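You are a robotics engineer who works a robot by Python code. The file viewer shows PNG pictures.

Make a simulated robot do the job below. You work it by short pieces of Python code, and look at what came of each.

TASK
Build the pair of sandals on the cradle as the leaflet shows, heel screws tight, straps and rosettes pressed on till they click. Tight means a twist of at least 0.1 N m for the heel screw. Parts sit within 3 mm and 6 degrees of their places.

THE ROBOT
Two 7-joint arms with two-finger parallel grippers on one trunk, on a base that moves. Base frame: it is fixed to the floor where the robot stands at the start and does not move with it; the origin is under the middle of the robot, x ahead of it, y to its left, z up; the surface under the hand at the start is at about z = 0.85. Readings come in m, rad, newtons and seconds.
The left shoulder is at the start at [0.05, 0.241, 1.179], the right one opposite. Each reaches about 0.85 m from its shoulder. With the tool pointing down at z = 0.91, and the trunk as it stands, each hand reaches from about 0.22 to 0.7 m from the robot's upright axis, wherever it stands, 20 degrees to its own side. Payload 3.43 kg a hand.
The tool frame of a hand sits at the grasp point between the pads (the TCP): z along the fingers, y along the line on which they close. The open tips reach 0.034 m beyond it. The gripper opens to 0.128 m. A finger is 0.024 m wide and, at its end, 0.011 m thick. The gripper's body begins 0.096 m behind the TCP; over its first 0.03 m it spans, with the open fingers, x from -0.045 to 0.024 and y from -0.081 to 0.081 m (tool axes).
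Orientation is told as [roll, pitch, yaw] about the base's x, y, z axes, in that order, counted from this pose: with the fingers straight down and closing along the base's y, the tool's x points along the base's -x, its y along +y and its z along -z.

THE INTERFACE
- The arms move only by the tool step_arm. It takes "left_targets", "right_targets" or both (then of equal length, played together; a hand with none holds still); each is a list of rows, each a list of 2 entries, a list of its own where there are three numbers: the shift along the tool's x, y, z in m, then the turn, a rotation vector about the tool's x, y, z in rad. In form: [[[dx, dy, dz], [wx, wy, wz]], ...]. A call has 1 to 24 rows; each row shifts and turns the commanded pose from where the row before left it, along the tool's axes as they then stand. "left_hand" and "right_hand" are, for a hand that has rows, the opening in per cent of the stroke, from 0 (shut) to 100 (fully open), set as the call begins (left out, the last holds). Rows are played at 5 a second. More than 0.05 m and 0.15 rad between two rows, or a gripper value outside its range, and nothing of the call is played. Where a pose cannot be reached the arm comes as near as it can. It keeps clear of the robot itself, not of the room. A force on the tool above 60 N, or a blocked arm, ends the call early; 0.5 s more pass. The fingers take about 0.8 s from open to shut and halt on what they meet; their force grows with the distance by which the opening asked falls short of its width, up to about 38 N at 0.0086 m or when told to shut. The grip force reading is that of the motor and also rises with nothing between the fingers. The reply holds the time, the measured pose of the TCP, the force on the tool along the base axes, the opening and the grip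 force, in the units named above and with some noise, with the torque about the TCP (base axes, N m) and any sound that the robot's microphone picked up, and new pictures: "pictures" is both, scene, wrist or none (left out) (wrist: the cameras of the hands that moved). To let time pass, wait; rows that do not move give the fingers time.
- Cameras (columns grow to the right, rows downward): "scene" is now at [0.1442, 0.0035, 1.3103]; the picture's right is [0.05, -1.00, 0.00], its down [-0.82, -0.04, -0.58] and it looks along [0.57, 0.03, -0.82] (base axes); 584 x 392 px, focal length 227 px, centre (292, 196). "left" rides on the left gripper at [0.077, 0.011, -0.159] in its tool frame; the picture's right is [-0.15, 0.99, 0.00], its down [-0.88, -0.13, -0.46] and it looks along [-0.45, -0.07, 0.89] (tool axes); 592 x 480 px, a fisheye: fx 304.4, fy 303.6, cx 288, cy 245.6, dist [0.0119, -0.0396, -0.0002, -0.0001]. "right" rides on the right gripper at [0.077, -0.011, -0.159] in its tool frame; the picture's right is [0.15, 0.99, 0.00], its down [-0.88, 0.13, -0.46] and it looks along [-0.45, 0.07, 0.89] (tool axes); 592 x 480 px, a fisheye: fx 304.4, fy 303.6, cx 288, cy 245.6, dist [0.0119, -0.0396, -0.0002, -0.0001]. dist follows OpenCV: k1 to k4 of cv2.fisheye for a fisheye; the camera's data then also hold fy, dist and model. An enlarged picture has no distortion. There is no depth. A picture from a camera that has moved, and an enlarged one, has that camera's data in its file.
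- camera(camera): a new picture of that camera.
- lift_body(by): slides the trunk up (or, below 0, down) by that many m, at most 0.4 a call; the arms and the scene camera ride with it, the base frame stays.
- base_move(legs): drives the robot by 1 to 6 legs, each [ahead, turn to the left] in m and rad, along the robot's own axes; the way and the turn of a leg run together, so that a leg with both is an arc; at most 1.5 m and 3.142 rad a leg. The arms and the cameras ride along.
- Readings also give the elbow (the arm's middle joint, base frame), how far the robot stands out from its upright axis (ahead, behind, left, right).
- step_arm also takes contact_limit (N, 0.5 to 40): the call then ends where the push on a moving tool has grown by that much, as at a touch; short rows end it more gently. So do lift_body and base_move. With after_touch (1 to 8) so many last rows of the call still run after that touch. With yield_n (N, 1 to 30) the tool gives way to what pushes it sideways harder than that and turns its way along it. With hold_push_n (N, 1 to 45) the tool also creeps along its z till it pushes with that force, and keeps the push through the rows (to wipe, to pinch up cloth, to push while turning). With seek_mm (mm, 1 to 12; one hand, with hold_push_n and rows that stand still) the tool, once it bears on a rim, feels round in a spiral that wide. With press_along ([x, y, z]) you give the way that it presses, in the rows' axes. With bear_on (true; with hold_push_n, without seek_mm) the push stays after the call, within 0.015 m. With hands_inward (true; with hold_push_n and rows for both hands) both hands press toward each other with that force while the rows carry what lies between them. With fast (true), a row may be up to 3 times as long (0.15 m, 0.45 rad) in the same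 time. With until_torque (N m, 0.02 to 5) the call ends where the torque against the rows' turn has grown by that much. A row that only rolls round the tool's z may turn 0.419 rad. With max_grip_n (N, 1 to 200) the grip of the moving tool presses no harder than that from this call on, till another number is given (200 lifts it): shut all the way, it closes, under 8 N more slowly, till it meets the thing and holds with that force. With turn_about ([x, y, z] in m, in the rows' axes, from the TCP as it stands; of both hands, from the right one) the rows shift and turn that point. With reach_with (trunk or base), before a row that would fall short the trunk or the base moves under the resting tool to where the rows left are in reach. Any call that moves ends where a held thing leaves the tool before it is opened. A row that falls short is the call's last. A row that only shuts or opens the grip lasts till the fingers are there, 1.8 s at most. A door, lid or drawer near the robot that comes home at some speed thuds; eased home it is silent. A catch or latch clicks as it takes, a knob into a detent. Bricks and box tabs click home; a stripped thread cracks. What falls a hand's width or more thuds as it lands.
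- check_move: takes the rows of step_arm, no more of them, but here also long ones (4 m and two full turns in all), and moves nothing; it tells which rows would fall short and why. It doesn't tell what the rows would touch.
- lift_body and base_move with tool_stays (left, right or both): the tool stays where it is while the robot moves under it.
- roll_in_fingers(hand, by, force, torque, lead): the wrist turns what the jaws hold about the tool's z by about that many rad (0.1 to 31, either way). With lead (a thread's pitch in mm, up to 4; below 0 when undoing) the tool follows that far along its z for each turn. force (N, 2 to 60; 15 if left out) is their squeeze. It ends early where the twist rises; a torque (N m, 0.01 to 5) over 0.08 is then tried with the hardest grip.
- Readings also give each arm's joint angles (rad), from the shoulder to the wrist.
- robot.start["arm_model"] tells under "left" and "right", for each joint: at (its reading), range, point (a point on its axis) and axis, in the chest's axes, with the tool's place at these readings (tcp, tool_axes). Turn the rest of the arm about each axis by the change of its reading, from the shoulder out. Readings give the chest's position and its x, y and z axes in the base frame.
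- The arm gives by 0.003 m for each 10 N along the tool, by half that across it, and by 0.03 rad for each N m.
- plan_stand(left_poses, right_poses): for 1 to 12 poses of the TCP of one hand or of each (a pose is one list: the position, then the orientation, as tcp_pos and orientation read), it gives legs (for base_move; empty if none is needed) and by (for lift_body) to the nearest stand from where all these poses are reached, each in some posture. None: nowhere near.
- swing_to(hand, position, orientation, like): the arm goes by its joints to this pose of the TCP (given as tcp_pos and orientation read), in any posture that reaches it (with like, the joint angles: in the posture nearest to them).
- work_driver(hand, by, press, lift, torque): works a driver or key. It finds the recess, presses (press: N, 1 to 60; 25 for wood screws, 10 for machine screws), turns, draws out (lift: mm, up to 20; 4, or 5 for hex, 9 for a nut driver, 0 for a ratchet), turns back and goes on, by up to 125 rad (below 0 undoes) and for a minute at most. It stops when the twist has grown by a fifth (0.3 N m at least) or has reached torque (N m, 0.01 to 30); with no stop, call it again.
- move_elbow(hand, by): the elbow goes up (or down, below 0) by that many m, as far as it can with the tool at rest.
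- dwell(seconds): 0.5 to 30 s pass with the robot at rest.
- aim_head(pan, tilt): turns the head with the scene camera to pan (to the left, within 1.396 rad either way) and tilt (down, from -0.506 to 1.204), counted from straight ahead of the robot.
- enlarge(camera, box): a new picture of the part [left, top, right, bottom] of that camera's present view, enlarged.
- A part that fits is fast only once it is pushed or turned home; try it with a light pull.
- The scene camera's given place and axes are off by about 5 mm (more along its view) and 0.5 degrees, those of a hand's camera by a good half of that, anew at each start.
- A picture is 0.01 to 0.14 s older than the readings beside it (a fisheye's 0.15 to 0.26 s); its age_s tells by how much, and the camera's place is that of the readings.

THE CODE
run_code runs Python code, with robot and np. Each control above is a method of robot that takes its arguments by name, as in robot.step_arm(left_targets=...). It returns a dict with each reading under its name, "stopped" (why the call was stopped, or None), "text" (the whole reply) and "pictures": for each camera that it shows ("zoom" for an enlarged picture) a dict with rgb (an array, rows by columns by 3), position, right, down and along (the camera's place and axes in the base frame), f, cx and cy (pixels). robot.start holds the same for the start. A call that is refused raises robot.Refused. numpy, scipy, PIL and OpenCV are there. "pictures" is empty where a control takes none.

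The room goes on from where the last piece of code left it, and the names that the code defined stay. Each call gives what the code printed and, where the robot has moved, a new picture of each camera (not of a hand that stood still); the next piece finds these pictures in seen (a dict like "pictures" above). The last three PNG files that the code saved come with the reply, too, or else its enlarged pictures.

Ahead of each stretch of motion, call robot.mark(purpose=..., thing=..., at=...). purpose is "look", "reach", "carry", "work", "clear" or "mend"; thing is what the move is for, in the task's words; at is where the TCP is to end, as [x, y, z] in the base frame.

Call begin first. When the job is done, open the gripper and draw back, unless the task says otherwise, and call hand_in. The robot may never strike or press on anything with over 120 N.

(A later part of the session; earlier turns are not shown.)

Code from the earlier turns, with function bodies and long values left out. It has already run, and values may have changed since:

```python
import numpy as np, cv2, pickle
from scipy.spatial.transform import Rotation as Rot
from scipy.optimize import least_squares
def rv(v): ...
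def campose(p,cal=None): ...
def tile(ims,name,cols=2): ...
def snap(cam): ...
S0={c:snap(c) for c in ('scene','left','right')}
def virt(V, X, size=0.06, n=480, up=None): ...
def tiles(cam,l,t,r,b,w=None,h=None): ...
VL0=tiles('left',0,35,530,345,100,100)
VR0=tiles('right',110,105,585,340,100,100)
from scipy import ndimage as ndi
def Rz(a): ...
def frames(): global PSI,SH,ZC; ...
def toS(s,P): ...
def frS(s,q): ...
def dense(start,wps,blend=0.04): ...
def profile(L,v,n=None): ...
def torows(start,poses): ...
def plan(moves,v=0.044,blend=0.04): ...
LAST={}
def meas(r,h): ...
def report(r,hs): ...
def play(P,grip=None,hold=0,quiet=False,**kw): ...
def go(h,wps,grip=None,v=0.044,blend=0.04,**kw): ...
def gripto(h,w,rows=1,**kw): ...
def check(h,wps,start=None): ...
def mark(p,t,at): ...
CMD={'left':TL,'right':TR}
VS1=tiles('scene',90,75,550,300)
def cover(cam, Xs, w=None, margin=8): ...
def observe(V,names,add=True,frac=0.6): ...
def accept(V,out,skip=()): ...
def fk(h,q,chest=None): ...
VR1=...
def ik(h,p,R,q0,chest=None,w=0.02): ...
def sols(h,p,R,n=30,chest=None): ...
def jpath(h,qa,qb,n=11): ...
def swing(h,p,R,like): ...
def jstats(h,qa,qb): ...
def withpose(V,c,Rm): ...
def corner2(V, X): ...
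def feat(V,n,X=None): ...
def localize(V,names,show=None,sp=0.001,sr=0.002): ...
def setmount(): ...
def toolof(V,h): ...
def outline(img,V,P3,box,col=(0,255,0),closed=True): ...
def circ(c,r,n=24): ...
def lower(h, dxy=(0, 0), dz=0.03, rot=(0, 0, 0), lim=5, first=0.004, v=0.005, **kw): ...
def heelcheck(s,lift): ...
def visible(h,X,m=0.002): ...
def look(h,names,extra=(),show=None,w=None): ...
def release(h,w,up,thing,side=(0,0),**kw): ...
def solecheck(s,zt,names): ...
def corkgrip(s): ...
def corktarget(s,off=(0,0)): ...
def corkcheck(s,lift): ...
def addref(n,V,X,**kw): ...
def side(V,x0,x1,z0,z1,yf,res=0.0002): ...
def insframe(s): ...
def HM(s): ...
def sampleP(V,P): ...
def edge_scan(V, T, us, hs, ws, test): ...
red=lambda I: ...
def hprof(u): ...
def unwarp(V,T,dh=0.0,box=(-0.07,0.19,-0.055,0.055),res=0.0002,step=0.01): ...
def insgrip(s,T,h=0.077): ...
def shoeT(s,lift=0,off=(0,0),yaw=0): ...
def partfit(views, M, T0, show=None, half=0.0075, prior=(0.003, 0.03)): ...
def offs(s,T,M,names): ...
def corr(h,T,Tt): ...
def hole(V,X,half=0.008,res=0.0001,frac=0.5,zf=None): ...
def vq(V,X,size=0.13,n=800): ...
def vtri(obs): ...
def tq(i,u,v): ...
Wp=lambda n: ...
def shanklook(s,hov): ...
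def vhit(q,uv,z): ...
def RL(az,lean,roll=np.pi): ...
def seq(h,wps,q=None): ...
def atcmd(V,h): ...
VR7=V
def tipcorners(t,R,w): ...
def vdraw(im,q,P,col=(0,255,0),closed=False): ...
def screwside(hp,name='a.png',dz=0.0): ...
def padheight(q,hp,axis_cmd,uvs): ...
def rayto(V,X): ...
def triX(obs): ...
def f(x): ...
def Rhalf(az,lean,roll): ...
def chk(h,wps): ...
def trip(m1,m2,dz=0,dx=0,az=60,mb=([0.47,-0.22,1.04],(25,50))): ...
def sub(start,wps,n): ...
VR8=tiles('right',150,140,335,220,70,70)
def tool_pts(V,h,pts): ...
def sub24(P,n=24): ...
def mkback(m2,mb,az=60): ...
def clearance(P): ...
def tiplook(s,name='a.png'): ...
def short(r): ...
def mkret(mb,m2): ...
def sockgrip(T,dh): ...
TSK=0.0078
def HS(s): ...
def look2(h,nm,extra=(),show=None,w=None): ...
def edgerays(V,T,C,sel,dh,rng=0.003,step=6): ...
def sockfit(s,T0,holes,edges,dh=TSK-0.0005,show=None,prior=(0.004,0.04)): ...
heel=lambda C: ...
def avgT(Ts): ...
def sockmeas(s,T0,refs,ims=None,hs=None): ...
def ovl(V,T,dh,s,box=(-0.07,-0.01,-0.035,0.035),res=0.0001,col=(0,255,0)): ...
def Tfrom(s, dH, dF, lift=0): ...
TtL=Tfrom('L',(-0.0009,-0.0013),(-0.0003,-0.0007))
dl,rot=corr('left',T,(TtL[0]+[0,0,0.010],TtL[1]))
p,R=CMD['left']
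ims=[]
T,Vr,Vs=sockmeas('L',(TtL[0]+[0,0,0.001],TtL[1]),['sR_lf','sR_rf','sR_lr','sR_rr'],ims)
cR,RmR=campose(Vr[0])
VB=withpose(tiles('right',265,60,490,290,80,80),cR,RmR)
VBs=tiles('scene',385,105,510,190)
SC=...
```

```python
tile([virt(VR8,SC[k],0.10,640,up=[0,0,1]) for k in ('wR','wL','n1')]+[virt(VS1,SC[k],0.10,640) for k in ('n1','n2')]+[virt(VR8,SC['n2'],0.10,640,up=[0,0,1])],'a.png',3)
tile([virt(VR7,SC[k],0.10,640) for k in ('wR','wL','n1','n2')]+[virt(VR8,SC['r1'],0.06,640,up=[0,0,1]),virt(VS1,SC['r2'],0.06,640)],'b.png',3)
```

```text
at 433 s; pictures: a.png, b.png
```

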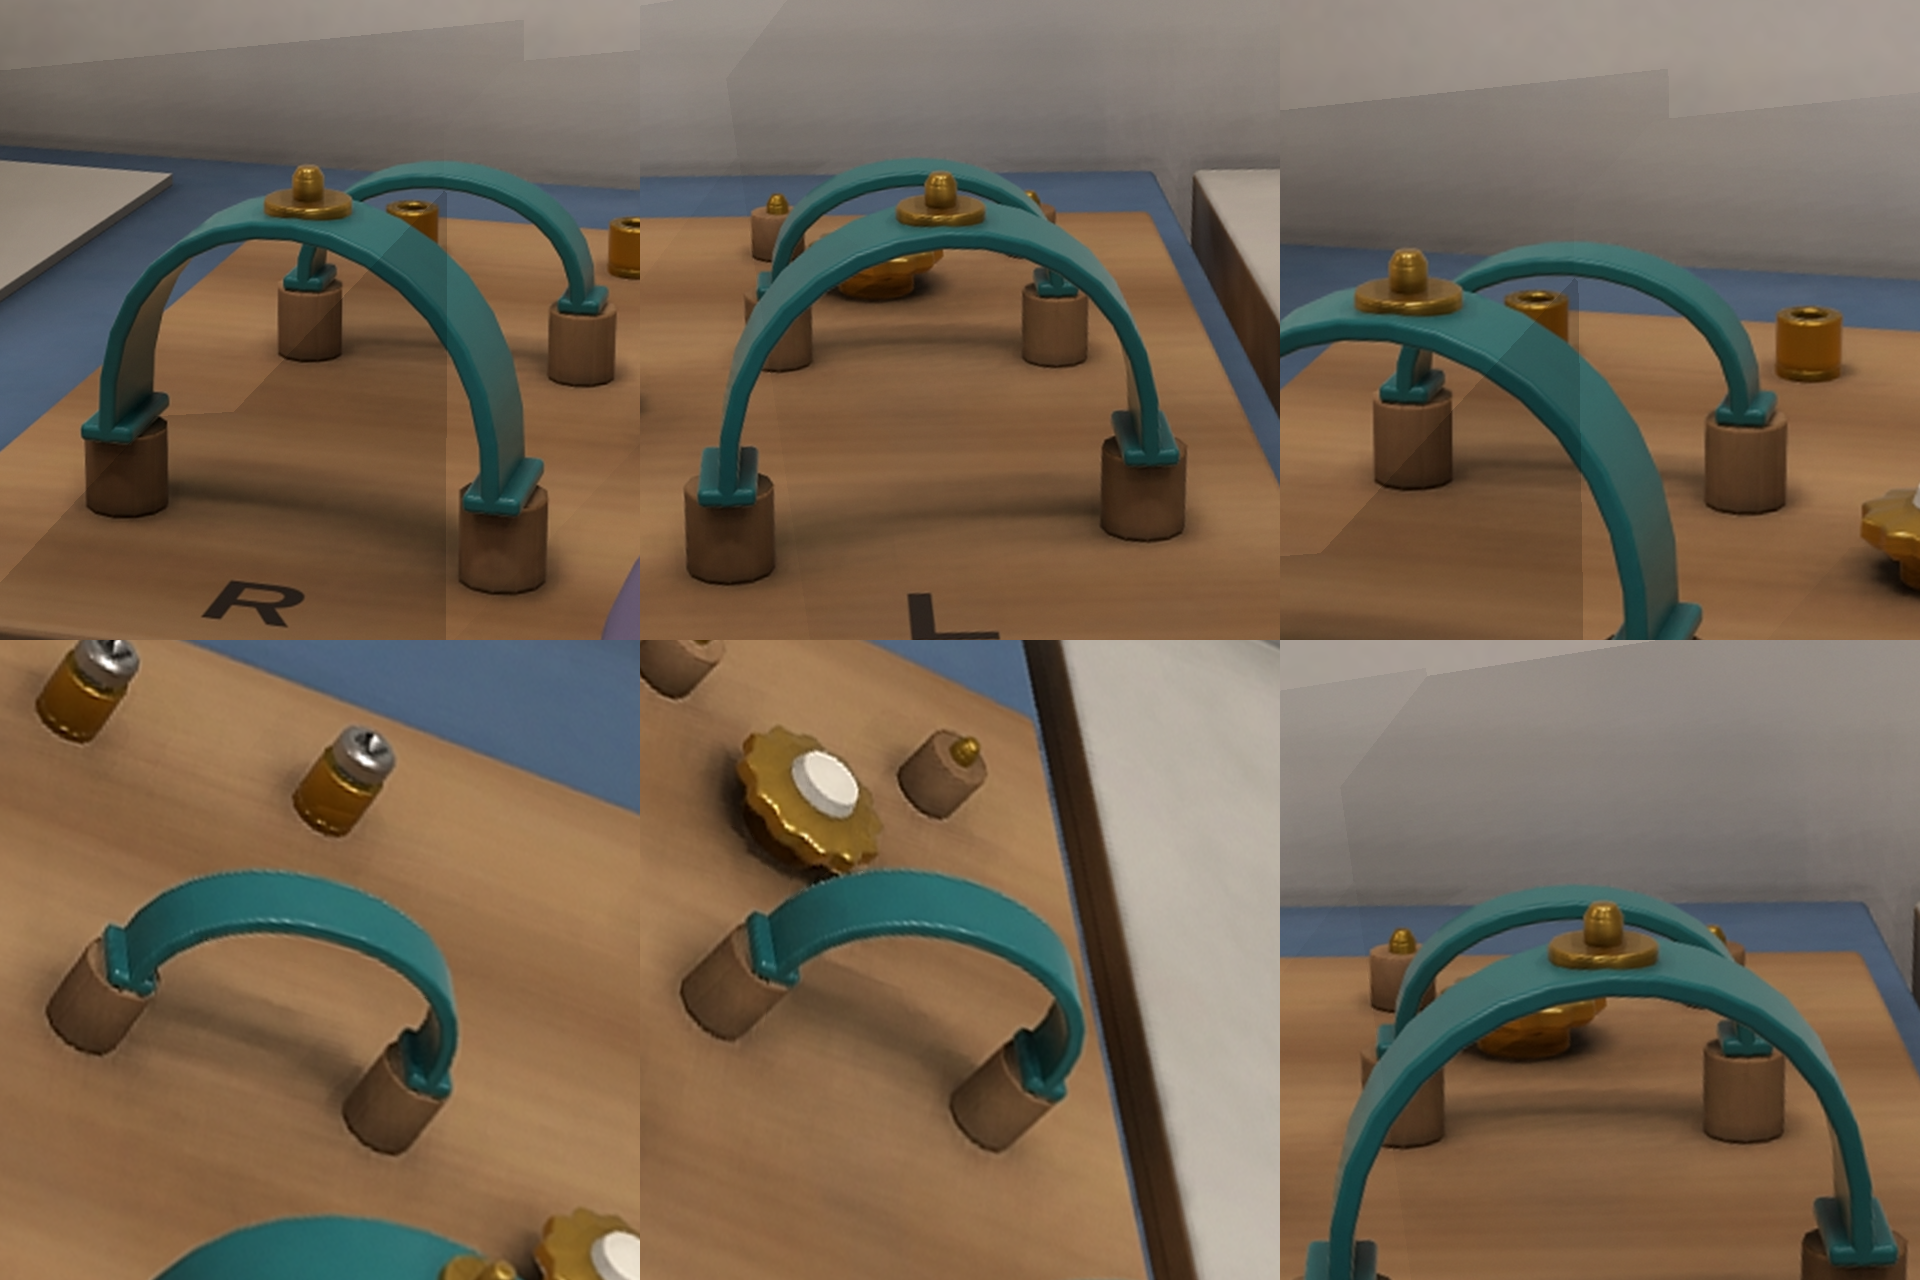

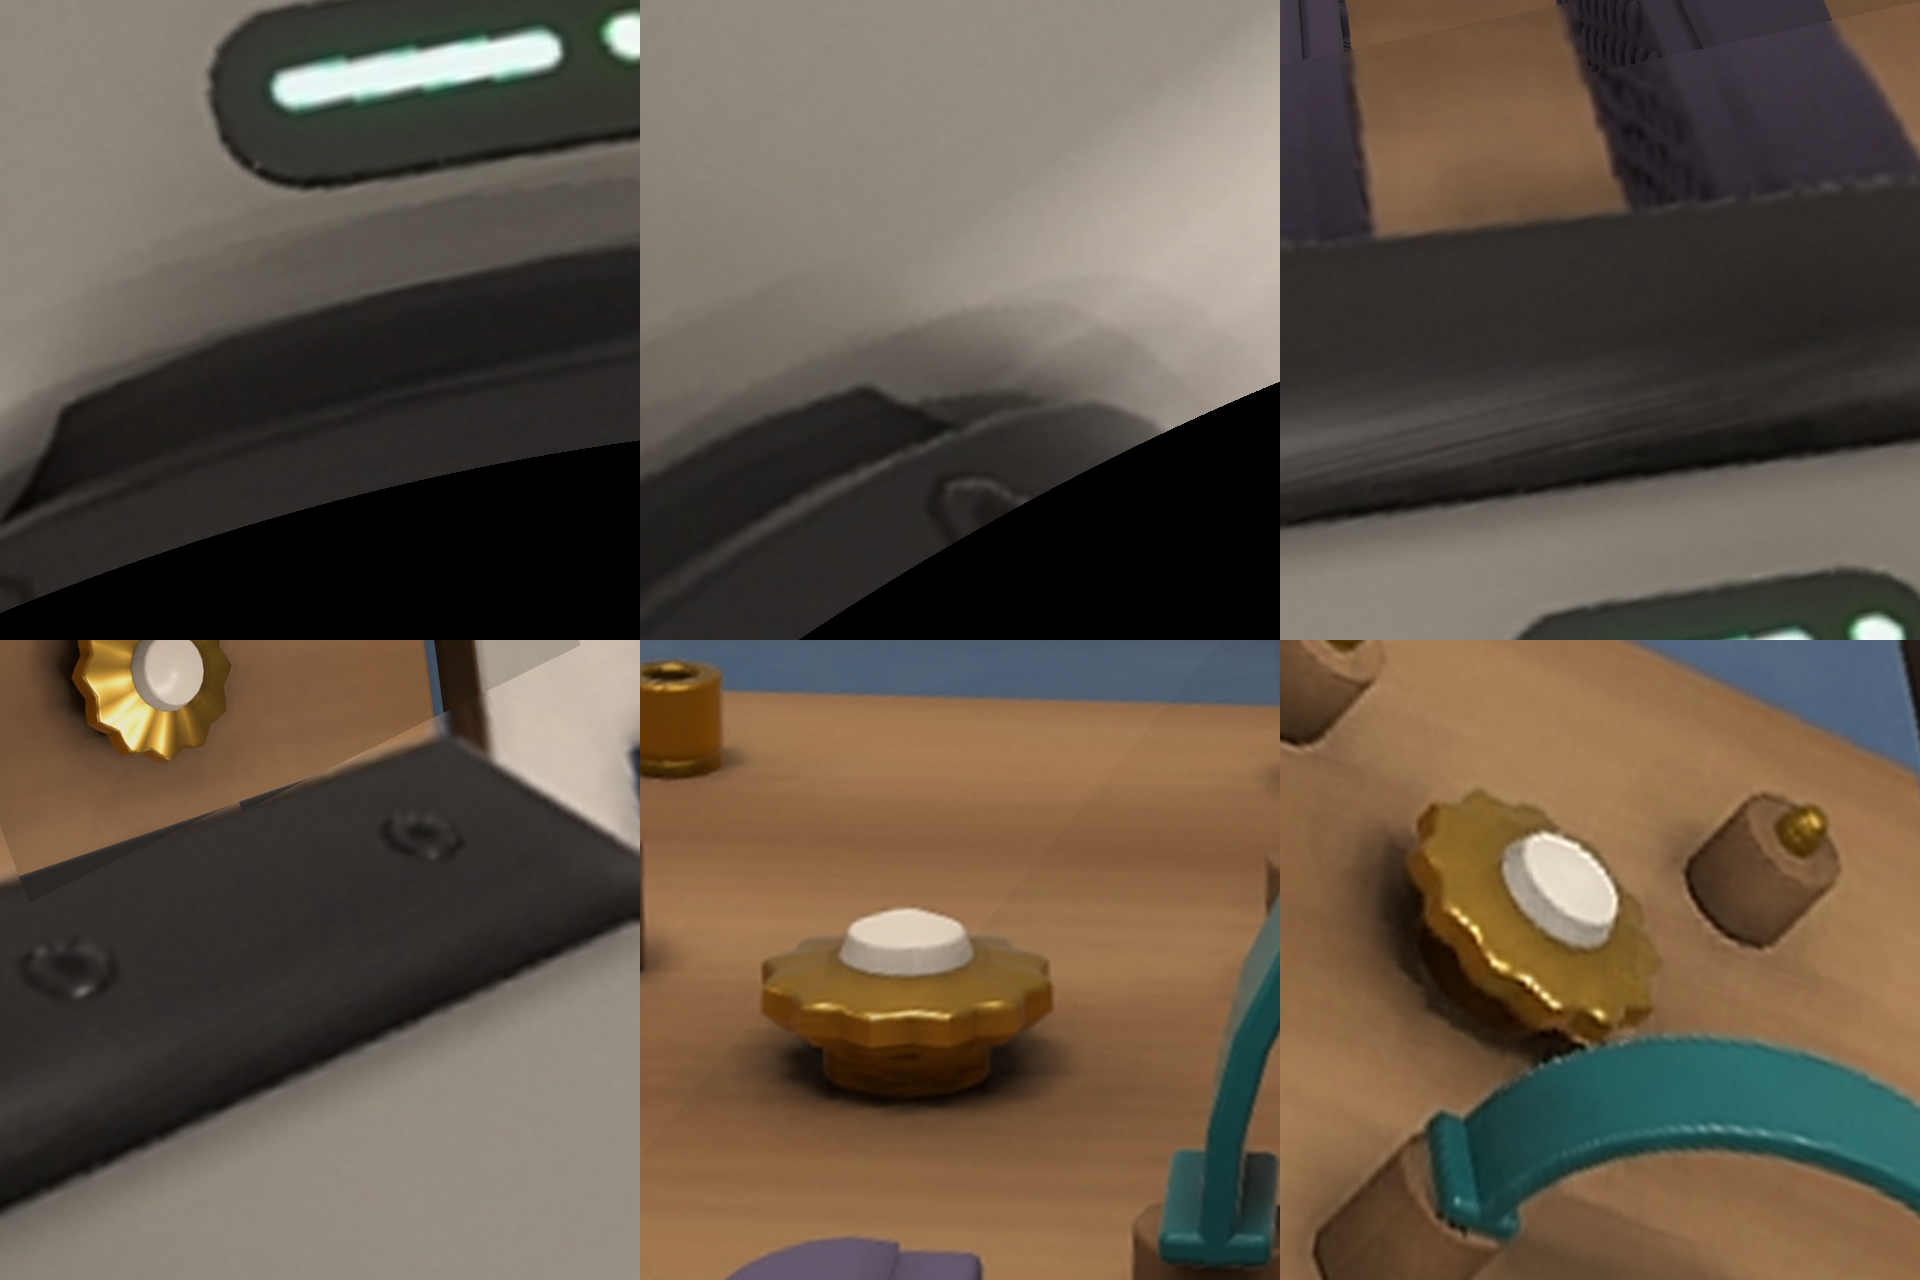

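```python
tile([S0['left'],S0['right'],VR0[0],VL0[0],VR1[0],snap('left')],'a.png',3)
print(robot.start['text'][:1500])
am=robot.start['arm_model']['right'];print(am)
```

```text
clock: 0.0
left_tcp_pos: [0.4357, 0.0635, 1.1067]
left_orientation: [-0.001, 0.0, 0.001]
left_wrist_force: [0.0, 0.4, 0.6]
left_ft_torque: [-0.02, -0.01, 0.03]
left_grip_width: 0.1281
left_grip_force: 0.0
left_joint angles: [2.122, 0.368, -1.768, 1.593, 2.082, -1.578, 1.176]
left_elbow: [0.3041, 0.3337, 1.3327]
right_tcp_pos: [0.2917, -0.2325, 1.103]
right_orientation: [0.0, -0.002, -0.002]
right_wrist_force: [-0.2, -0.4, 0.7]
right_ft_torque: [-0.02, 0.01, 0.0]
right_grip_width: 0.1279
right_grip_force: 0.1
right_joint angles: [-0.286, 2.231, 0.768, 2.285, -0.846, 1.429, -2.128]
right_elbow: [0.1188, -0.4781, 1.3699]
trunk travel left (down, up): [-0.35, 0.051]
robot x, y, heading: [0.0005, -0.0017, 0.003]
stands out: [0.481, 0.28, 0.397, 0.547]
chest position: [-0.001, -0.0001, 1.1792]
chest axes: [[1.0, 0.0, 0.0], [0.0, 1.0, 0.0], [0.0, 0.0, 1.0]]
head pan, tilt: [0.049, 0.958]
{'at': [-0.28588, 2.22966, 0.76829, 2.28533, -0.84701, 1.42977, -2.12808], 'range': [[-1.15192, 2.96706], [-0.40143, 2.56563], [-2.56563, 2.56563], [0.03491, 2.51327], [-2.86234, 2.86234], [-2.00713, 2.00713], [-3.00197, 3.00197]], 'point': [[0.05, -0.1768, 0.0], [0.05, -0.2412, 0.0], [0.0661, -0.3147, 0.0546], [0.1204, -0.4778, 0.1886], [0.1845, -0.4035, 0.1883], [0.2916, -0.2323, 0.1597], [0.2917, -0.2323, 0.1047]], 'axis': [[0.0, -1.0, 0.0], [-0.9594, 0.0, 0.2821], [0.1727, -0.7907, 0.5874], [-0.5064, 0.4402, 0.7415], [0.525, 0.8395, -0.1399], [-0.8479, 0.5301, -0.0007], [0.0009, 0.0002, -1.0]], 'slides': [False, False, False, False, False, False, False], 'tcp': [0.2918, -0.2322, -0.0763], 'tool_axes': [[-1.0, 0.0015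, -0.0009], [0.0015, 1.0, 0.0002], [0.0009, 0.0002, -1.0]]}
at 433 s; pictures: a.png
```

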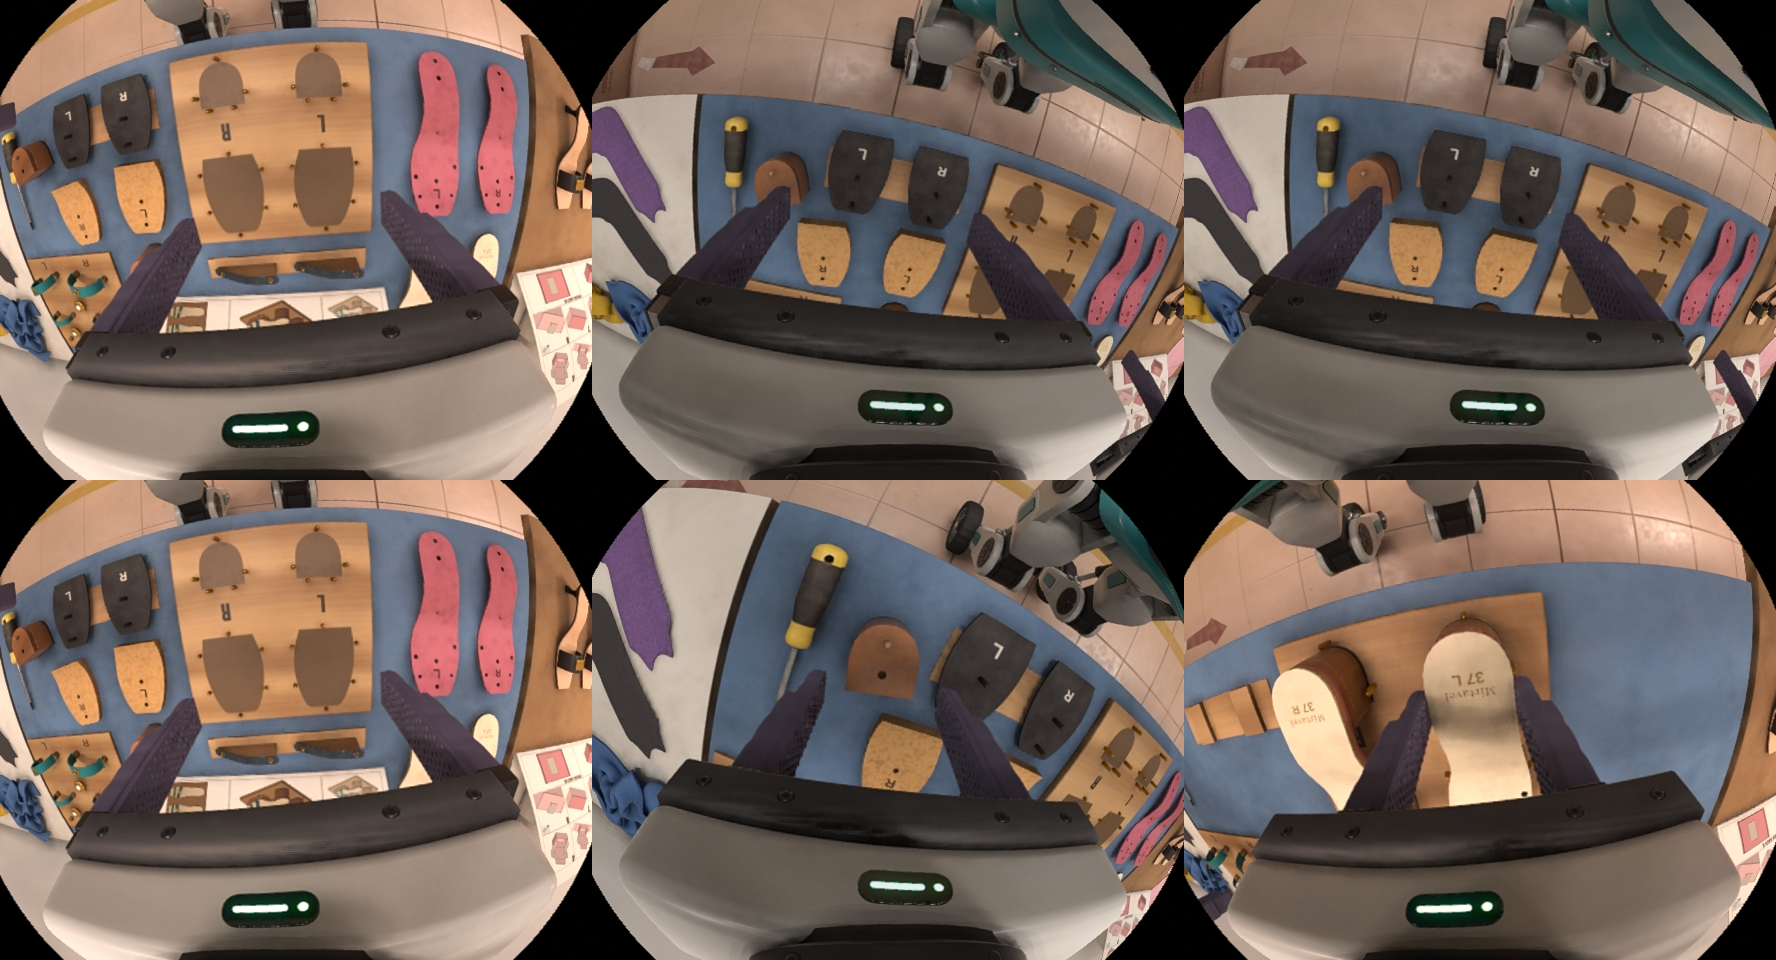

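```python
src='''
def rbox(q,r):
    q=q+r;return np.linalg.norm(np.maximum(q,0),axis=-1)+np.minimum(q.max(-1),0)-r
def ssdf(P,G,pins=False):
    # strap frame: origin midway between the feet at their undersides; u fwd, w left, h up
    a,H,b,t,sh,fl,fw,fh,h0=[G[k] for k in ('a','H','b','t','sh','fl','fw','fh','h0')]
    u,w,h=P[...,0],P[...,1],P[...,2];hh=np.maximum(h-h0,0)
    k0=np.hypot(w/a,hh/H)+1e-9;k1=np.hypot(w/a**2,hh/H**2)+1e-9;de=k0*(k0-1)/k1
    nw=w/a**2/k1;wc=np.clip((w-de*nw)/a,-1,1);f=G.get('m',0);uc=sh*((1-f)*wc+f*np.arcsin(wc)*2/np.pi)
    D=rbox(np.stack([np.abs(de)-t/2,np.abs(u-uc)-b/2,fh/2-h],-1),0.0006)
    for sg in(1,-1):
        D=np.minimum(D,rbox(np.stack([np.abs(u-sg*sh)-fl/2,np.abs(w-sg*a)-fw/2,np.abs(h-fh/2)-fh/2],-1),0.0006))
        if pins:
            rr=np.hypot(u-sg*sh,w-sg*a);L=G['pl'];rad=G['pr']-np.maximum(0,-h-(L-G['pt']))*G['ps']
            D=np.minimum(D,rbox(np.stack([rr-rad,-h-L,h],-1),0.0001))
    return D
def tealpts(q,step=5,excl=True):
    I=cv2.GaussianBlur(q['rgb'].astype(np.float32),(0,0),1.0);R_,G_,B_=I[...,0],I[...,1],I[...,2]
    m=(G_>1.35*R_+4)&(G_>0.86*B_)&(G_>18)
    m=cv2.morphologyEx(cv2.morphologyEx(m.astype(np.uint8),cv2.MORPH_CLOSE,np.ones((5,5))),cv2.MORPH_OPEN,np.ones((3,3)))
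    out=[];n=m.shape[0]
    for c in cv2.findContours(m,cv2.RETR_LIST,cv2.CHAIN_APPROX_NONE)[0]:
        c=c[:,0].astype(float)
        if len(c)<60: continue
        cs=ndi.gaussian_filter1d(c,2,axis=0,mode='wrap');T=np.roll(cs,-3,0)-np.roll(cs,3,0);T/=np.linalg.norm(T,axis=1)[:,None]+1e-9
        for p,tt in zip(cs[::step],T[::step]):
            if p.min()<12 or p.max()>n-13: continue
            nn=np.array([tt[1],-tt[0]]);a=(p+3*nn).round().astype(int);b=(p-3*nn).round().astype(int)
            if m[a[1],a[0]]==m[b[1],b[0]]: continue
            if m[a[1],a[0]]: nn=-nn
            ts=np.arange(-7,7.01,0.25);X=p+ts[:,None]*nn
            C=np.stack([ndi.map_coordinates(I[...,k],X[:,::-1].T,order=1) for k in range(3)],1)
            ci,co=C[4:10].mean(0),C[-8:].mean(0)
            if excl and co[2]>1.08*co[1] and co[0]>0.98*co[1]: continue   # a finger in front
            dc=co-ci;f=(C-ci)@dc/(dc@dc);k=np.where((f[:-1]<0.5)&(f[1:]>=0.5))[0]
            if len(k): k=k[np.argmin(np.abs(ts[k]))];out.append(X[k]+nn*0.25*(0.5-f[k])/(f[k+1]-f[k]))
    return np.array(out)
def qrays(q,uv):
    c,Rm=campose(q['V']);D=np.c_[(uv+.5-q['n']/2)/q['f'],np.ones(len(uv))]@q['A'].T@Rm.T
    return c,D/np.linalg.norm(D,axis=1)[:,None]
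def raymin(c,D,T,G,pins,t0=None):
    c=(c-T[0])@T[1];D=D@T[1]
    if t0 is None:
        tc=((np.array([0,0,0.015])-c)*D).sum(-1);ts=tc[:,None]+np.arange(-0.05,0.05,0.0006)
        S=ssdf(c+ts[...,None]*D[:,None],G,pins);return ts[np.arange(len(D)),S.argmin(1)]
    ts=t0[:,None]+np.linspace(-0.0009,0.0009,10)
    return ssdf(c+ts[...,None]*D[:,None],G,pins).min(1)
def strapfit(qs,T0,G,free=(),dof=range(6),pins=False,prior=(0.004,0.05),its=8,show=None,camfree=(),verbose=True):
    G=dict(G);UV=[tealpts(q) for q in qs];RY=[qrays(q,uv) for q,uv in zip(qs,UV)];dof=list(dof)
    x=np.zeros(6+len(free)+3*len(qs));g0=np.array([G[k] for k in free]);cen=np.array([0,0,0.015]);msk=np.zeros(len(x),bool);msk[dof]=True;msk[6:6+len(free)]=True
    for i in camfree: msk[6+len(free)+3*i:9+len(free)+3*i]=True
    def un(y):
        x=np.zeros(len(msk));x[msk]=y;R=rv(x[3:6])@T0[1];T=(T0[0]+T0[1]@cen+x[:3]-R@cen,R)
        return x,T,dict(G,**dict(zip(free,g0+x[6:6+len(free)]))),x[6+len(free):].reshape(-1,3)
    y=x[msk]
    for it in range(its):
        x,T,Gc,dc=un(y);t0=[raymin(c+e,D,T,Gc,pins) for (c,D),e in zip(RY,dc)]
        def f(y,split=False):
            x,T,Gc,dc=un(y);r=[raymin(c+e,D,T,Gc,pins,t)/0.0002 for (c,D),t,e in zip(RY,t0,dc)]
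            if split: return r
            return np.r_[np.concatenate(r),3*x[:3]/prior[0],3*x[3:6]/prior[1],np.array([v/(0.3 if k in('m','ps') else 0.003) for k,v in zip(free,x[6:6+len(free)])]),dc.ravel()/0.001]
        y=least_squares(f,y,x_scale=1e-3,loss='cauchy',f_scale=[8,6,4,2.5,1.5,1,1,1,1,1,1,1][it],max_nfev=4,diff_step=None).x
    x,T,Gc,dc=un(y);r=f(y,True)
    if verbose: print('med',[round(float(np.median(a))*0.2,2) for a in r],'mad',[round(float(np.median(np.abs(a)))*0.2,2) for a in r],{k:round(Gc[k]*1000,2) for k in free},np.round(dc[list(camfree)]*1000,1).tolist())
    if show is not None:
        for q,uv,a in zip(qs,UV,r):
            im=q['rgb'].copy()
            for p,e in zip(uv,a): cv2.circle(im,(int(round(p[0])),int(round(p[1]))),1,(0,255,0) if abs(e)<1.5 else ((255,0,0) if e>0 else (0,0,255)),-1)
            show.append(im)
    return T,Gc
def pr6(T): return np.round(T[0]*1000,2),np.round(Rot.from_matrix(T[1]).as_rotvec()*1000,1)
'''
open('/workdir/runs/start0/lib11.py','w').write(src);exec(src)
GW=dict(a=0.03355,H=0.040,b=0.018,t=0.0026,sh=0.00695,fl=0.020,fw=0.0084,fh=0.0024,h0=0.002,m=0)
import time;t_=time.time();ims=[]
qs=[virt(V_,SC['wR'],0.10,600) for V_ in (VB,VBs,VS1,VR8)]
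T0=(np.array([0.571,-0.33,0.871]),Rz(PSI))
TwR,G1=strapfit(qs,T0,GW,free=('a','H','b','t','sh','fl','fw','fh','m'),dof=(0,1,2,5),show=ims,camfree=(3,));print(pr6(TwR),time.time()-t_)
tile(ims,'a.png',2)
```

```text
med [0.0, -0.0, 0.0, -0.01] mad [0.02, 0.02, 0.02, 0.03] {'a': np.float64(34.07), 'H': np.float64(37.42), 'b': np.float64(62.17), 't': np.float64(0.07), 'sh': np.float64(7.32), 'fl': np.float64(42.38), 'fw': np.float64(13.43), 'fh': np.float64(0.06), 'm': np.float64(0.68)} [[1.2, -2.2, 0.4]]
(array([ 581.65, -330.83,  873.41]), array([  0. ,   0. , -69.2])) 10.489228963851929
at 433 s; pictures: a.png
```

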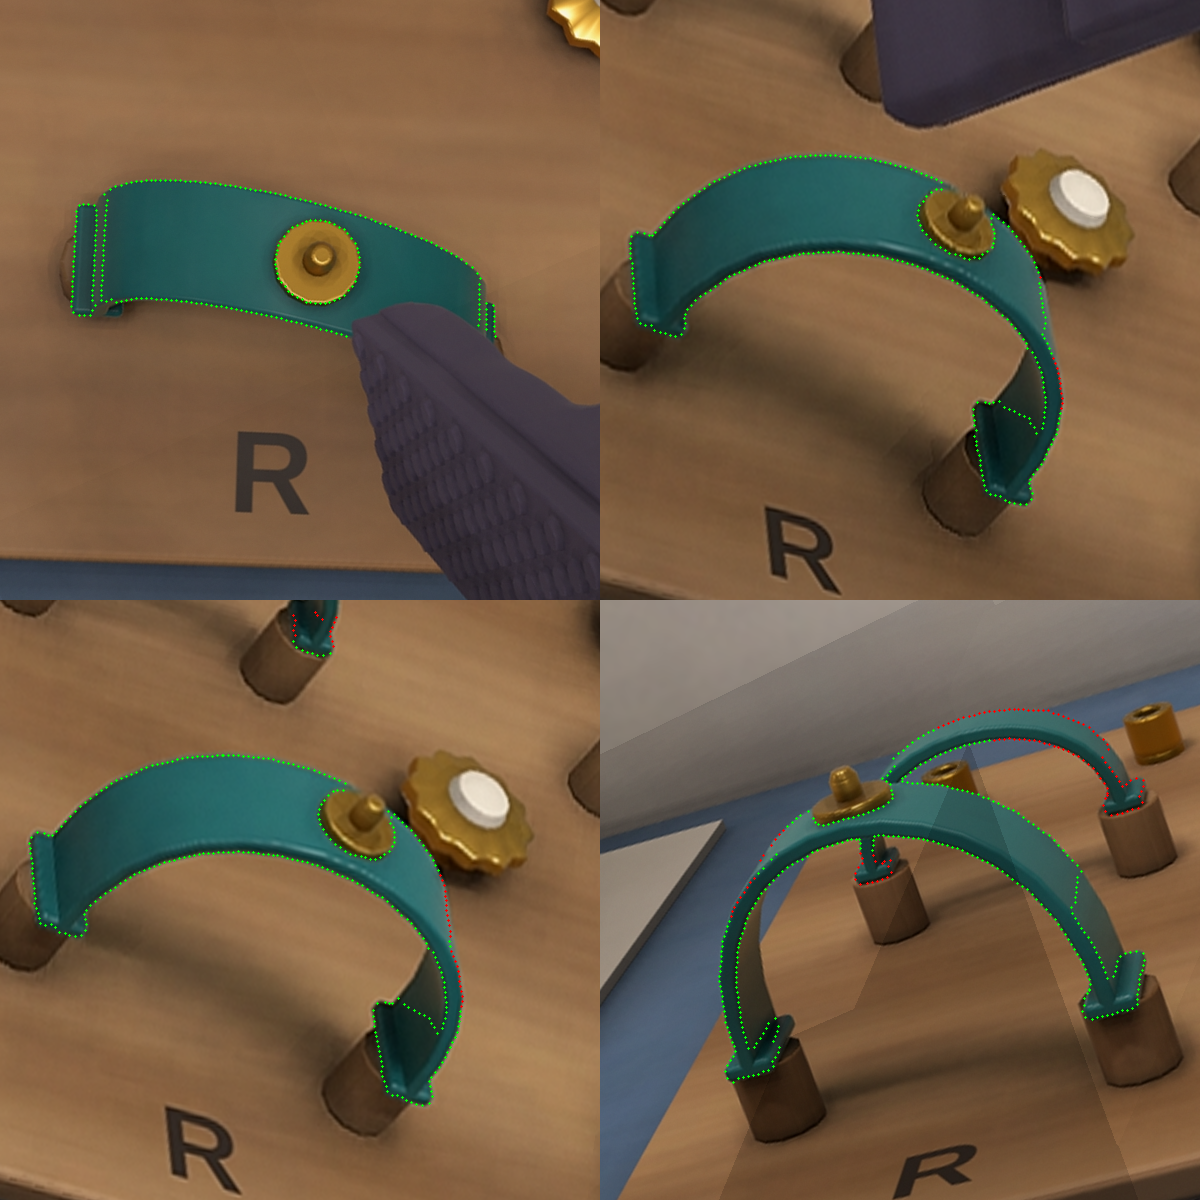

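```python
src=src.replace("m=(G_>1.35*R_+4)&(G_>0.86*B_)&(G_>18)","m=(G_>1.04*R_+2)&(G_>0.88*B_)&(G_>18)").replace("else 0.003) for k,v","else 0.0005) for k,v")
open('/workdir/runs/start0/lib11.py','w').write(src);exec(src)
ims=[];qs=[virt(V_,SC['wR'],0.11,640) for V_ in (VB,VBs,VS1,VR8)]
T,_=strapfit(qs,T0,GW,dof=(0,1,2,5),camfree=(3,));print(pr6(T))
T,G1=strapfit(qs,T,GW,free=('H','b','sh','fl','fw','m'),dof=(0,1,2,5),camfree=(3,));print(pr6(T))
TwR,G1=strapfit(qs,T,G1,free=('a','H','b','t','sh','fl','fw','fh','m'),dof=(0,1,2,5),show=ims,camfree=(3,));print(pr6(TwR))
tile(ims,'a.png',2)
```

```text
med [0.15, 0.11, 0.21, 0.48] mad [0.85, 0.58, 0.68, 1.26] {} [[-1.7, -4.5, -0.2]]
(array([ 573.84, -331.23,  870.24]), array([  0.,   0., -56.]))
med [-0.09, 0.02, 0.07, 0.28] mad [0.16, 0.21, 0.22, 0.62] {'H': np.float64(37.7), 'b': np.float64(19.93), 'sh': np.float64(7.25), 'fl': np.float64(19.79), 'fw': np.float64(8.71), 'm': np.float64(-219.63)} [[2.7, -2.7, -1.3]]
(array([ 573.6 , -330.75,  871.1 ]), array([  0. ,   0. , -58.3]))
med [0.0, -0.0, 0.0, 0.12] mad [0.02, 0.02, 0.02, 0.12] {'a': np.float64(34.81), 'H': np.float64(36.95), 'b': np.float64(24.55), 't': np.float64(0.09), 'sh': np.float64(5.71), 'fl': np.float64(46.4), 'fw': np.float64(17.21), 'fh': np.float64(0.05), 'm': np.float64(-409.95)} [[-1.0, -4.2, -0.5]]
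(array([ 572.52, -331.6 ,  872.28]), array([   0.,    0., -126.]))
at 433 s; pictures: a.png
```

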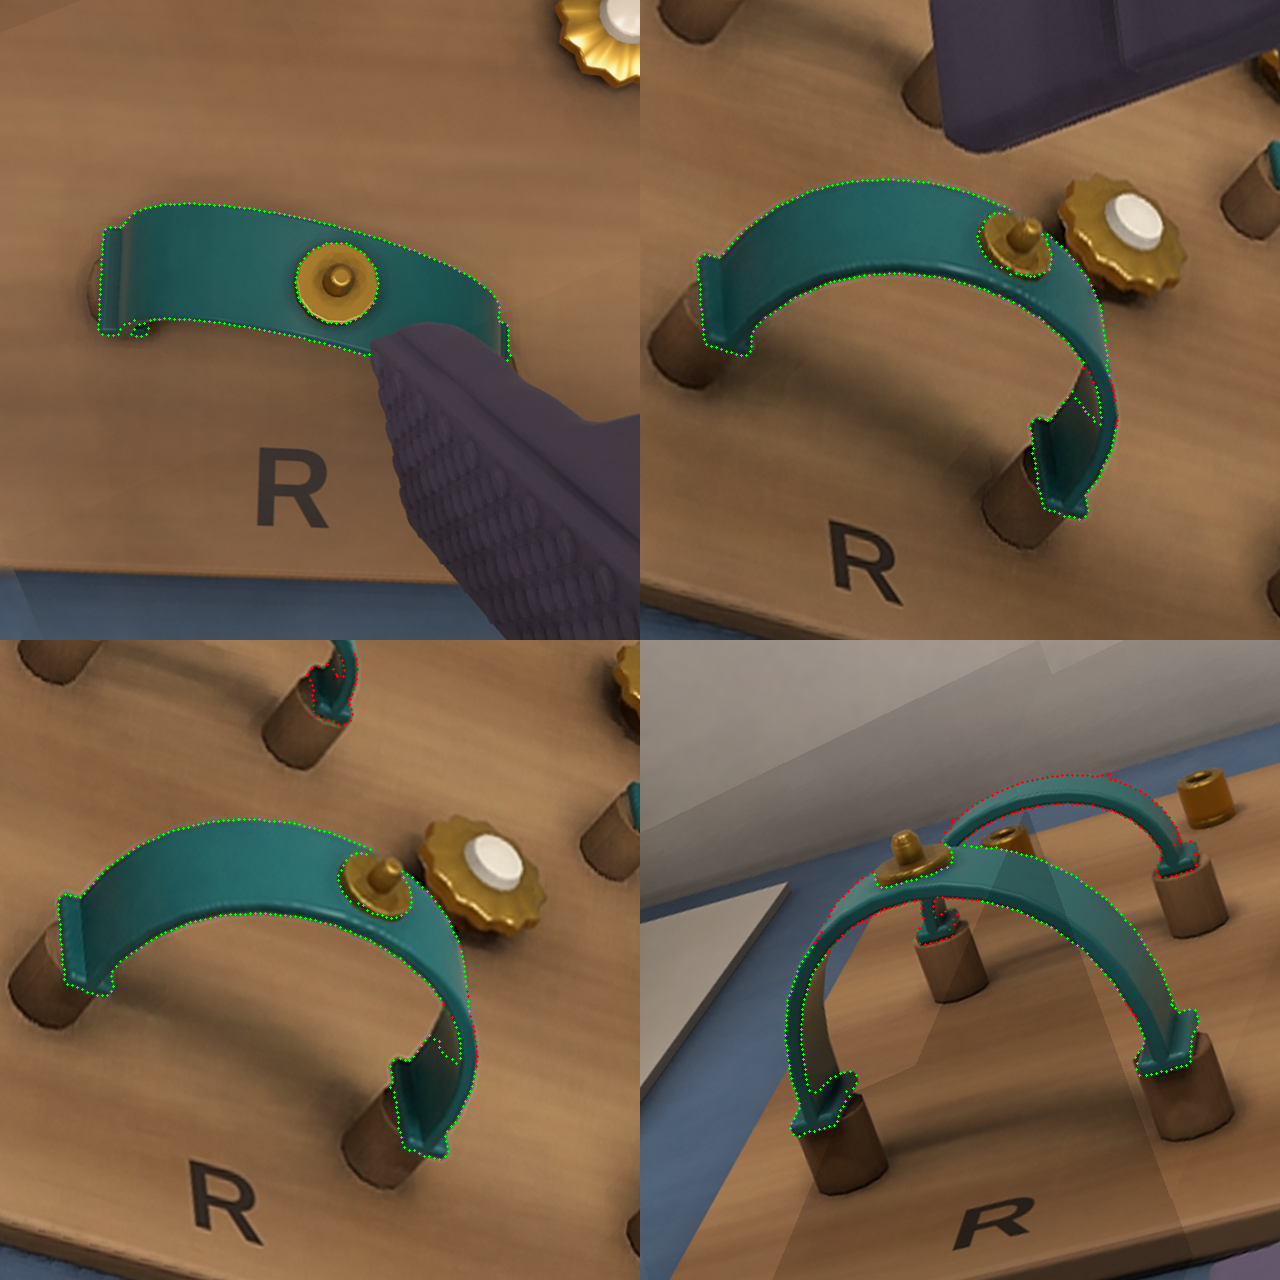

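```python
src=src.replace("k0=np.hypot(w/a,hh/H)+1e-9;k1=np.hypot(w/a**2,hh/H**2)+1e-9;de=k0*(k0-1)/k1\n    nw=w/a**2/k1;",
"n=G.get('n',2);X_=np.abs(w)/a+1e-6;Y_=hh/H+1e-6;k0=(X_**n+Y_**n)**(1/n);gw=(X_/k0)**(n-1)/a;gh=(Y_/k0)**(n-1)/H;k1=np.hypot(gw,gh);de=(k0-1)/k1\n    nw=np.sign(w)*gw/k1;").replace("('m','ps')","('m','ps','n')")
open('/workdir/runs/start0/lib11.py','w').write(src);exec(src)
GW=dict(a=0.03355,H=0.0378,b=0.0195,t=0.0026,sh=0.00695,fl=0.0195,fw=0.0086,fh=0.0024,h0=0.002,m=0,n=2)
ims=[];qs=[virt(V_,SC['wR'],0.11,640) for V_ in (VB,VBs,VR8)]
T=(np.array([0.5736,-0.33075,0.871]),Rz(-0.06))
TwR,G1=strapfit(qs,T,GW,free=('a','H','b','sh','fl','fw','m','n','h0'),dof=(0,1,2,5),show=ims,camfree=(0,2),its=10);print(pr6(TwR))
qs=[virt(V_,SC['wL'],0.11,640) for V_ in (VB,VBs,VR8)]
T=(np.array([0.566,-0.46,0.871]),Rz(-0.06));GL=dict(GW,sh=-GW['sh'])
T,_=strapfit(qs,T,dict(G1,sh=-G1['sh']),dof=(0,1,2,5),camfree=(0,2))
TwL,G2=strapfit(qs,T,GL,free=('a','H','b','sh','fl','fw','m','n','h0'),dof=(0,1,2,5),show=ims,camfree=(0,2),its=10);print(pr6(TwL))
tile(ims,'a.png',3)
```

```text
med [-0.26, 0.02, 0.1] mad [0.26, 0.1, 0.31] {'a': np.float64(33.19), 'H': np.float64(34.37), 'b': np.float64(19.88), 'sh': np.float64(6.84), 'fl': np.float64(19.84), 'fw': np.float64(8.83), 'm': np.float64(0.75), 'n': np.float64(2041.26), 'h0': np.float64(4.97)} [[-1.5, 0.7, -1.3], [-0.6, -1.6, 1.1]]
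(array([ 571.74, -329.38,  872.93]), array([  0.,   0., -66.]))
med [-0.05, -0.05, 0.09] mad [0.08, 0.12, 0.34] {} [[-2.8, 2.7, 2.4], [-1.9, -0.6, 2.4]]
med [-0.02, 0.01, 0.12] mad [0.05, 0.08, 0.26] {'a': np.float64(33.19), 'H': np.float64(37.32), 'b': np.float64(19.62), 'sh': np.float64(-6.76), 'fl': np.float64(19.49), 'fw': np.float64(8.59), 'm': np.float64(15.24), 'n': np.float64(2174.19), 'h0': np.float64(1.79)} [[-3.5, 2.4, 1.0], [-1.6, 0.5, 3.0]]
(array([ 561.14, -456.2 ,  875.09]), array([  0.,   0., -60.]))
at 433 s; pictures: a.png
```

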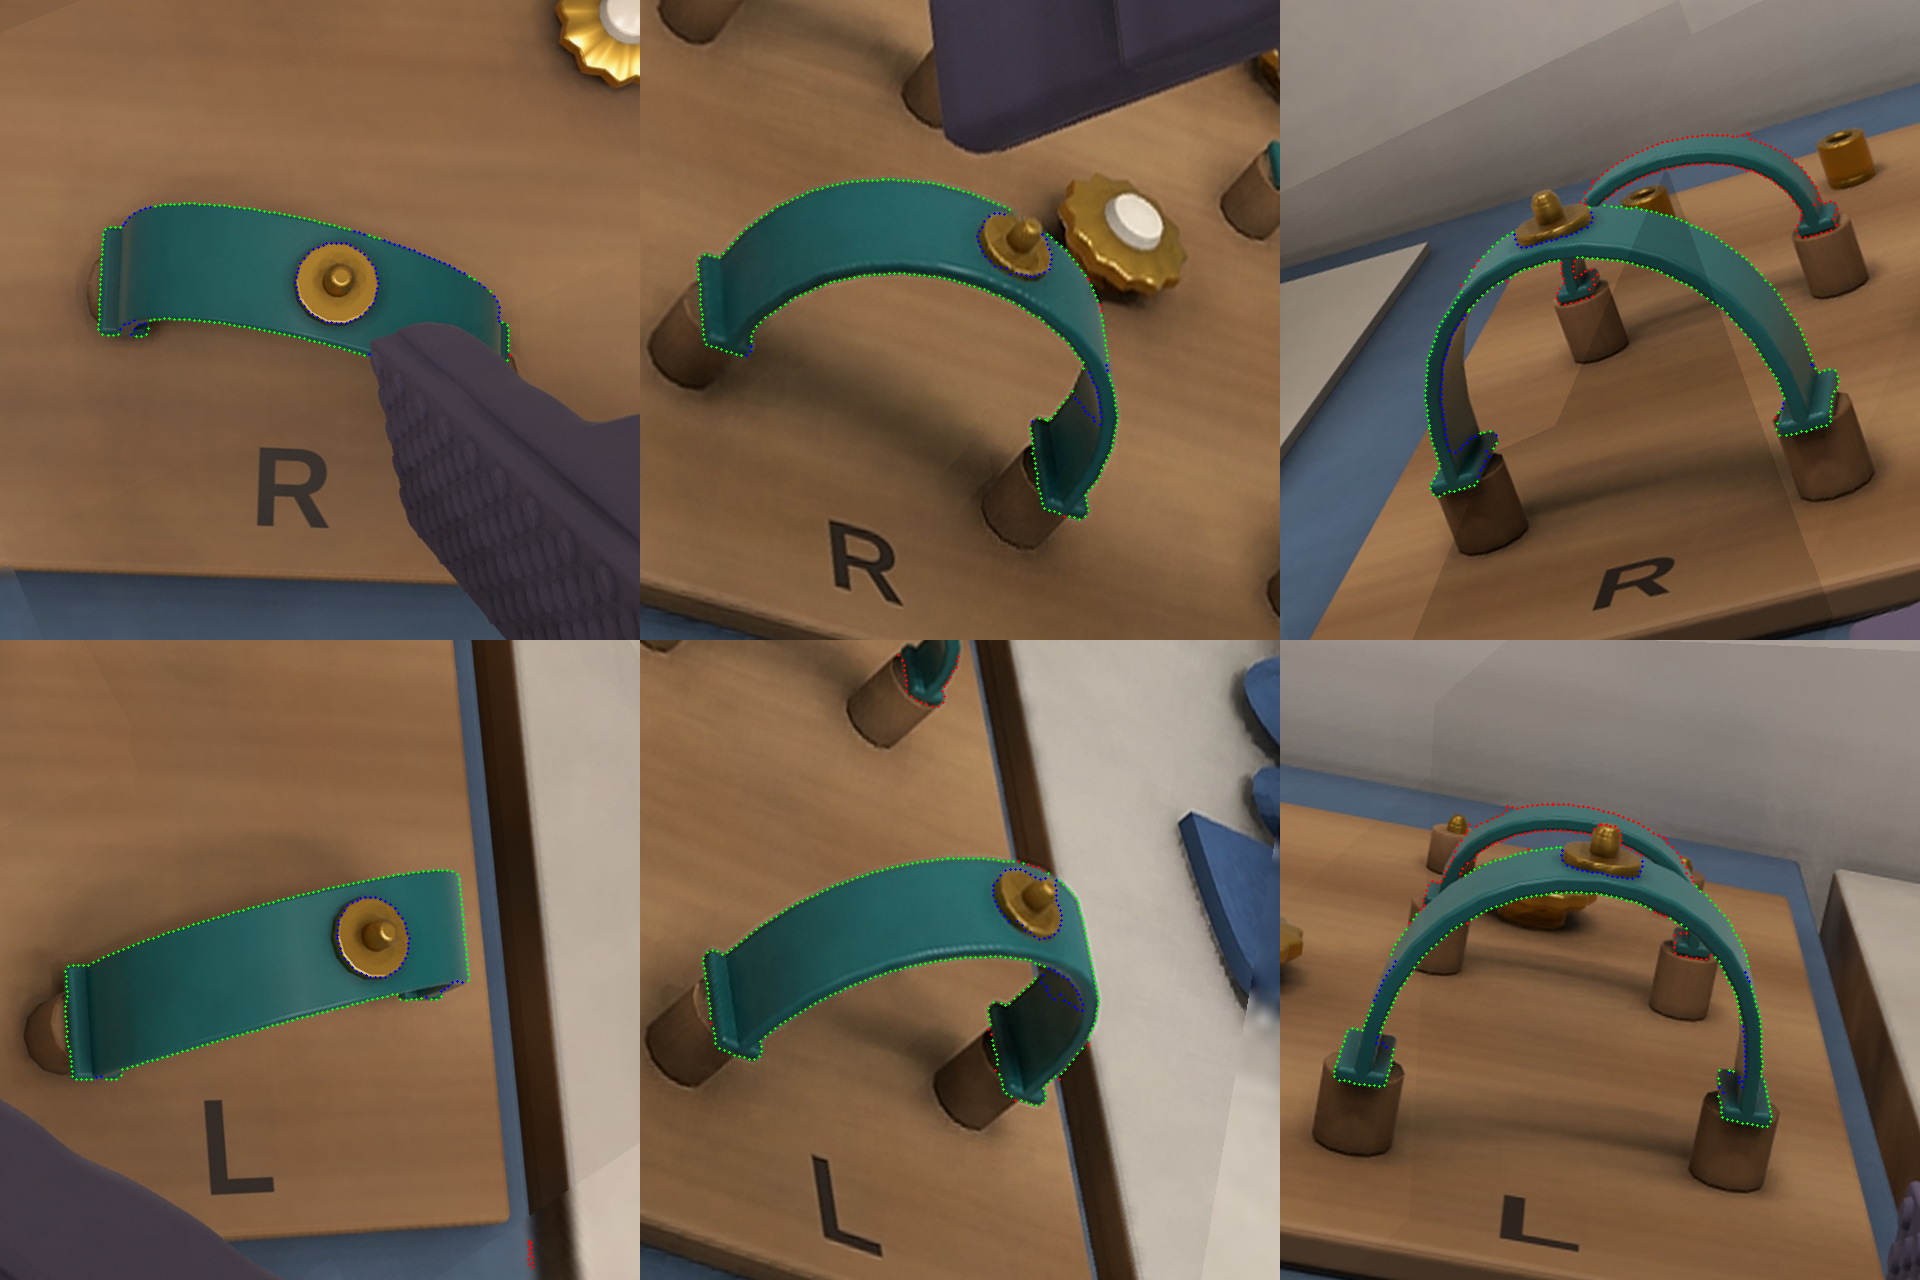

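```python
src=src.replace("dc.ravel()/0.001]","dc.ravel()/0.0002]")
open('/workdir/runs/start0/lib11.py','w').write(src);exec(src)
GW=dict(a=0.03355,H=0.0378,b=0.0198,t=0.0026,sh=0.00695,fl=0.0198,fw=0.0087,fh=0.0024,h0=0.0018,m=0,n=2.17)
ST={};ims=[]
for k,sg,x0 in (('wR',1,[0.5736,-0.3308,0.871]),('wL',-1,[0.565,-0.46,0.871])):
    qs=[virt(V_,SC[k],0.11,640) for V_ in (VB,VBs,VR8)]
    T,G_=strapfit(qs,(np.array(x0),Rz(-0.063)),dict(GW,sh=sg*GW['sh']),free=('H','b','fl','fw','n','h0'),dof=(0,1,2,5),show=ims,camfree=(2,),its=10);print(k,pr6(T));ST[k]=(T,G_)
tile(ims,'a.png',3)
GN=dict(a=0.027,H=0.024,b=0.012,t=0.0026,sh=0.0,fl=0.012,fw=0.0078,fh=0.0024,h0=0.0018,m=0,n=2.17);ims=[]
for k,x0 in (('n1',[0.668,-0.337,0.871]),('n2',[0.66,-0.467,0.871])):
    qs=[virt(V_,SC[k],0.085,640) for V_ in (VB,VS1,VR8)]
    T,_=strapfit(qs[:2],(np.array(x0),Rz(-0.063)),GN,dof=(0,1,5),its=8,verbose=False)
    T,G_=strapfit(qs[:2],T,GN,free=('H','b','fl','fw','n','h0'),dof=(0,1,2,5),show=ims,its=10);print(k,pr6(T));ST[k]=(T,G_)
tile(ims,'b.png',2)
```

```text
med [-0.1, 0.03, 0.08] mad [0.13, 0.12, 0.36] {'H': np.float64(37.75), 'b': np.float64(19.85), 'fl': np.float64(19.74), 'fw': np.float64(8.76), 'n': np.float64(2173.52), 'h0': np.float64(1.56)} [[-0.1, -3.4, -0.3]]
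wR (array([ 573.63, -330.81,  870.97]), array([  0. ,   0. , -68.7]))
med [-0.03, 0.02, 0.13] mad [0.07, 0.12, 0.26] {'H': np.float64(38.18), 'b': np.float64(19.85), 'fl': np.float64(19.72), 'fw': np.float64(8.65), 'n': np.float64(2177.14), 'h0': np.float64(1.28)} [[-1.0, -3.4, 0.2]]
wL (array([ 565.16, -460.54,  870.89]), array([  0. ,   0. , -63.6]))
med [-0.02, 0.06] mad [0.05, 0.1] {'H': np.float64(22.18), 'b': np.float64(11.9), 'fl': np.float64(11.91), 'fw': np.float64(7.73), 'n': np.float64(2136.09), 'h0': np.float64(1.53)} []
n1 (array([ 668.23, -336.95,  870.99]), array([  0. ,   0. , -65.9]))
med [-0.05, 0.07] mad [0.07, 0.11] {'H': np.float64(23.17), 'b': np.float64(11.92), 'fl': np.float64(11.72), 'fw': np.float64(7.92), 'n': np.float64(2188.59), 'h0': np.float64(0.63)} []
n2 (array([ 659.85, -466.75,  870.77]), array([  0. ,   0. , -69.4]))
at 433 s; pictures: a.png, b.png
```

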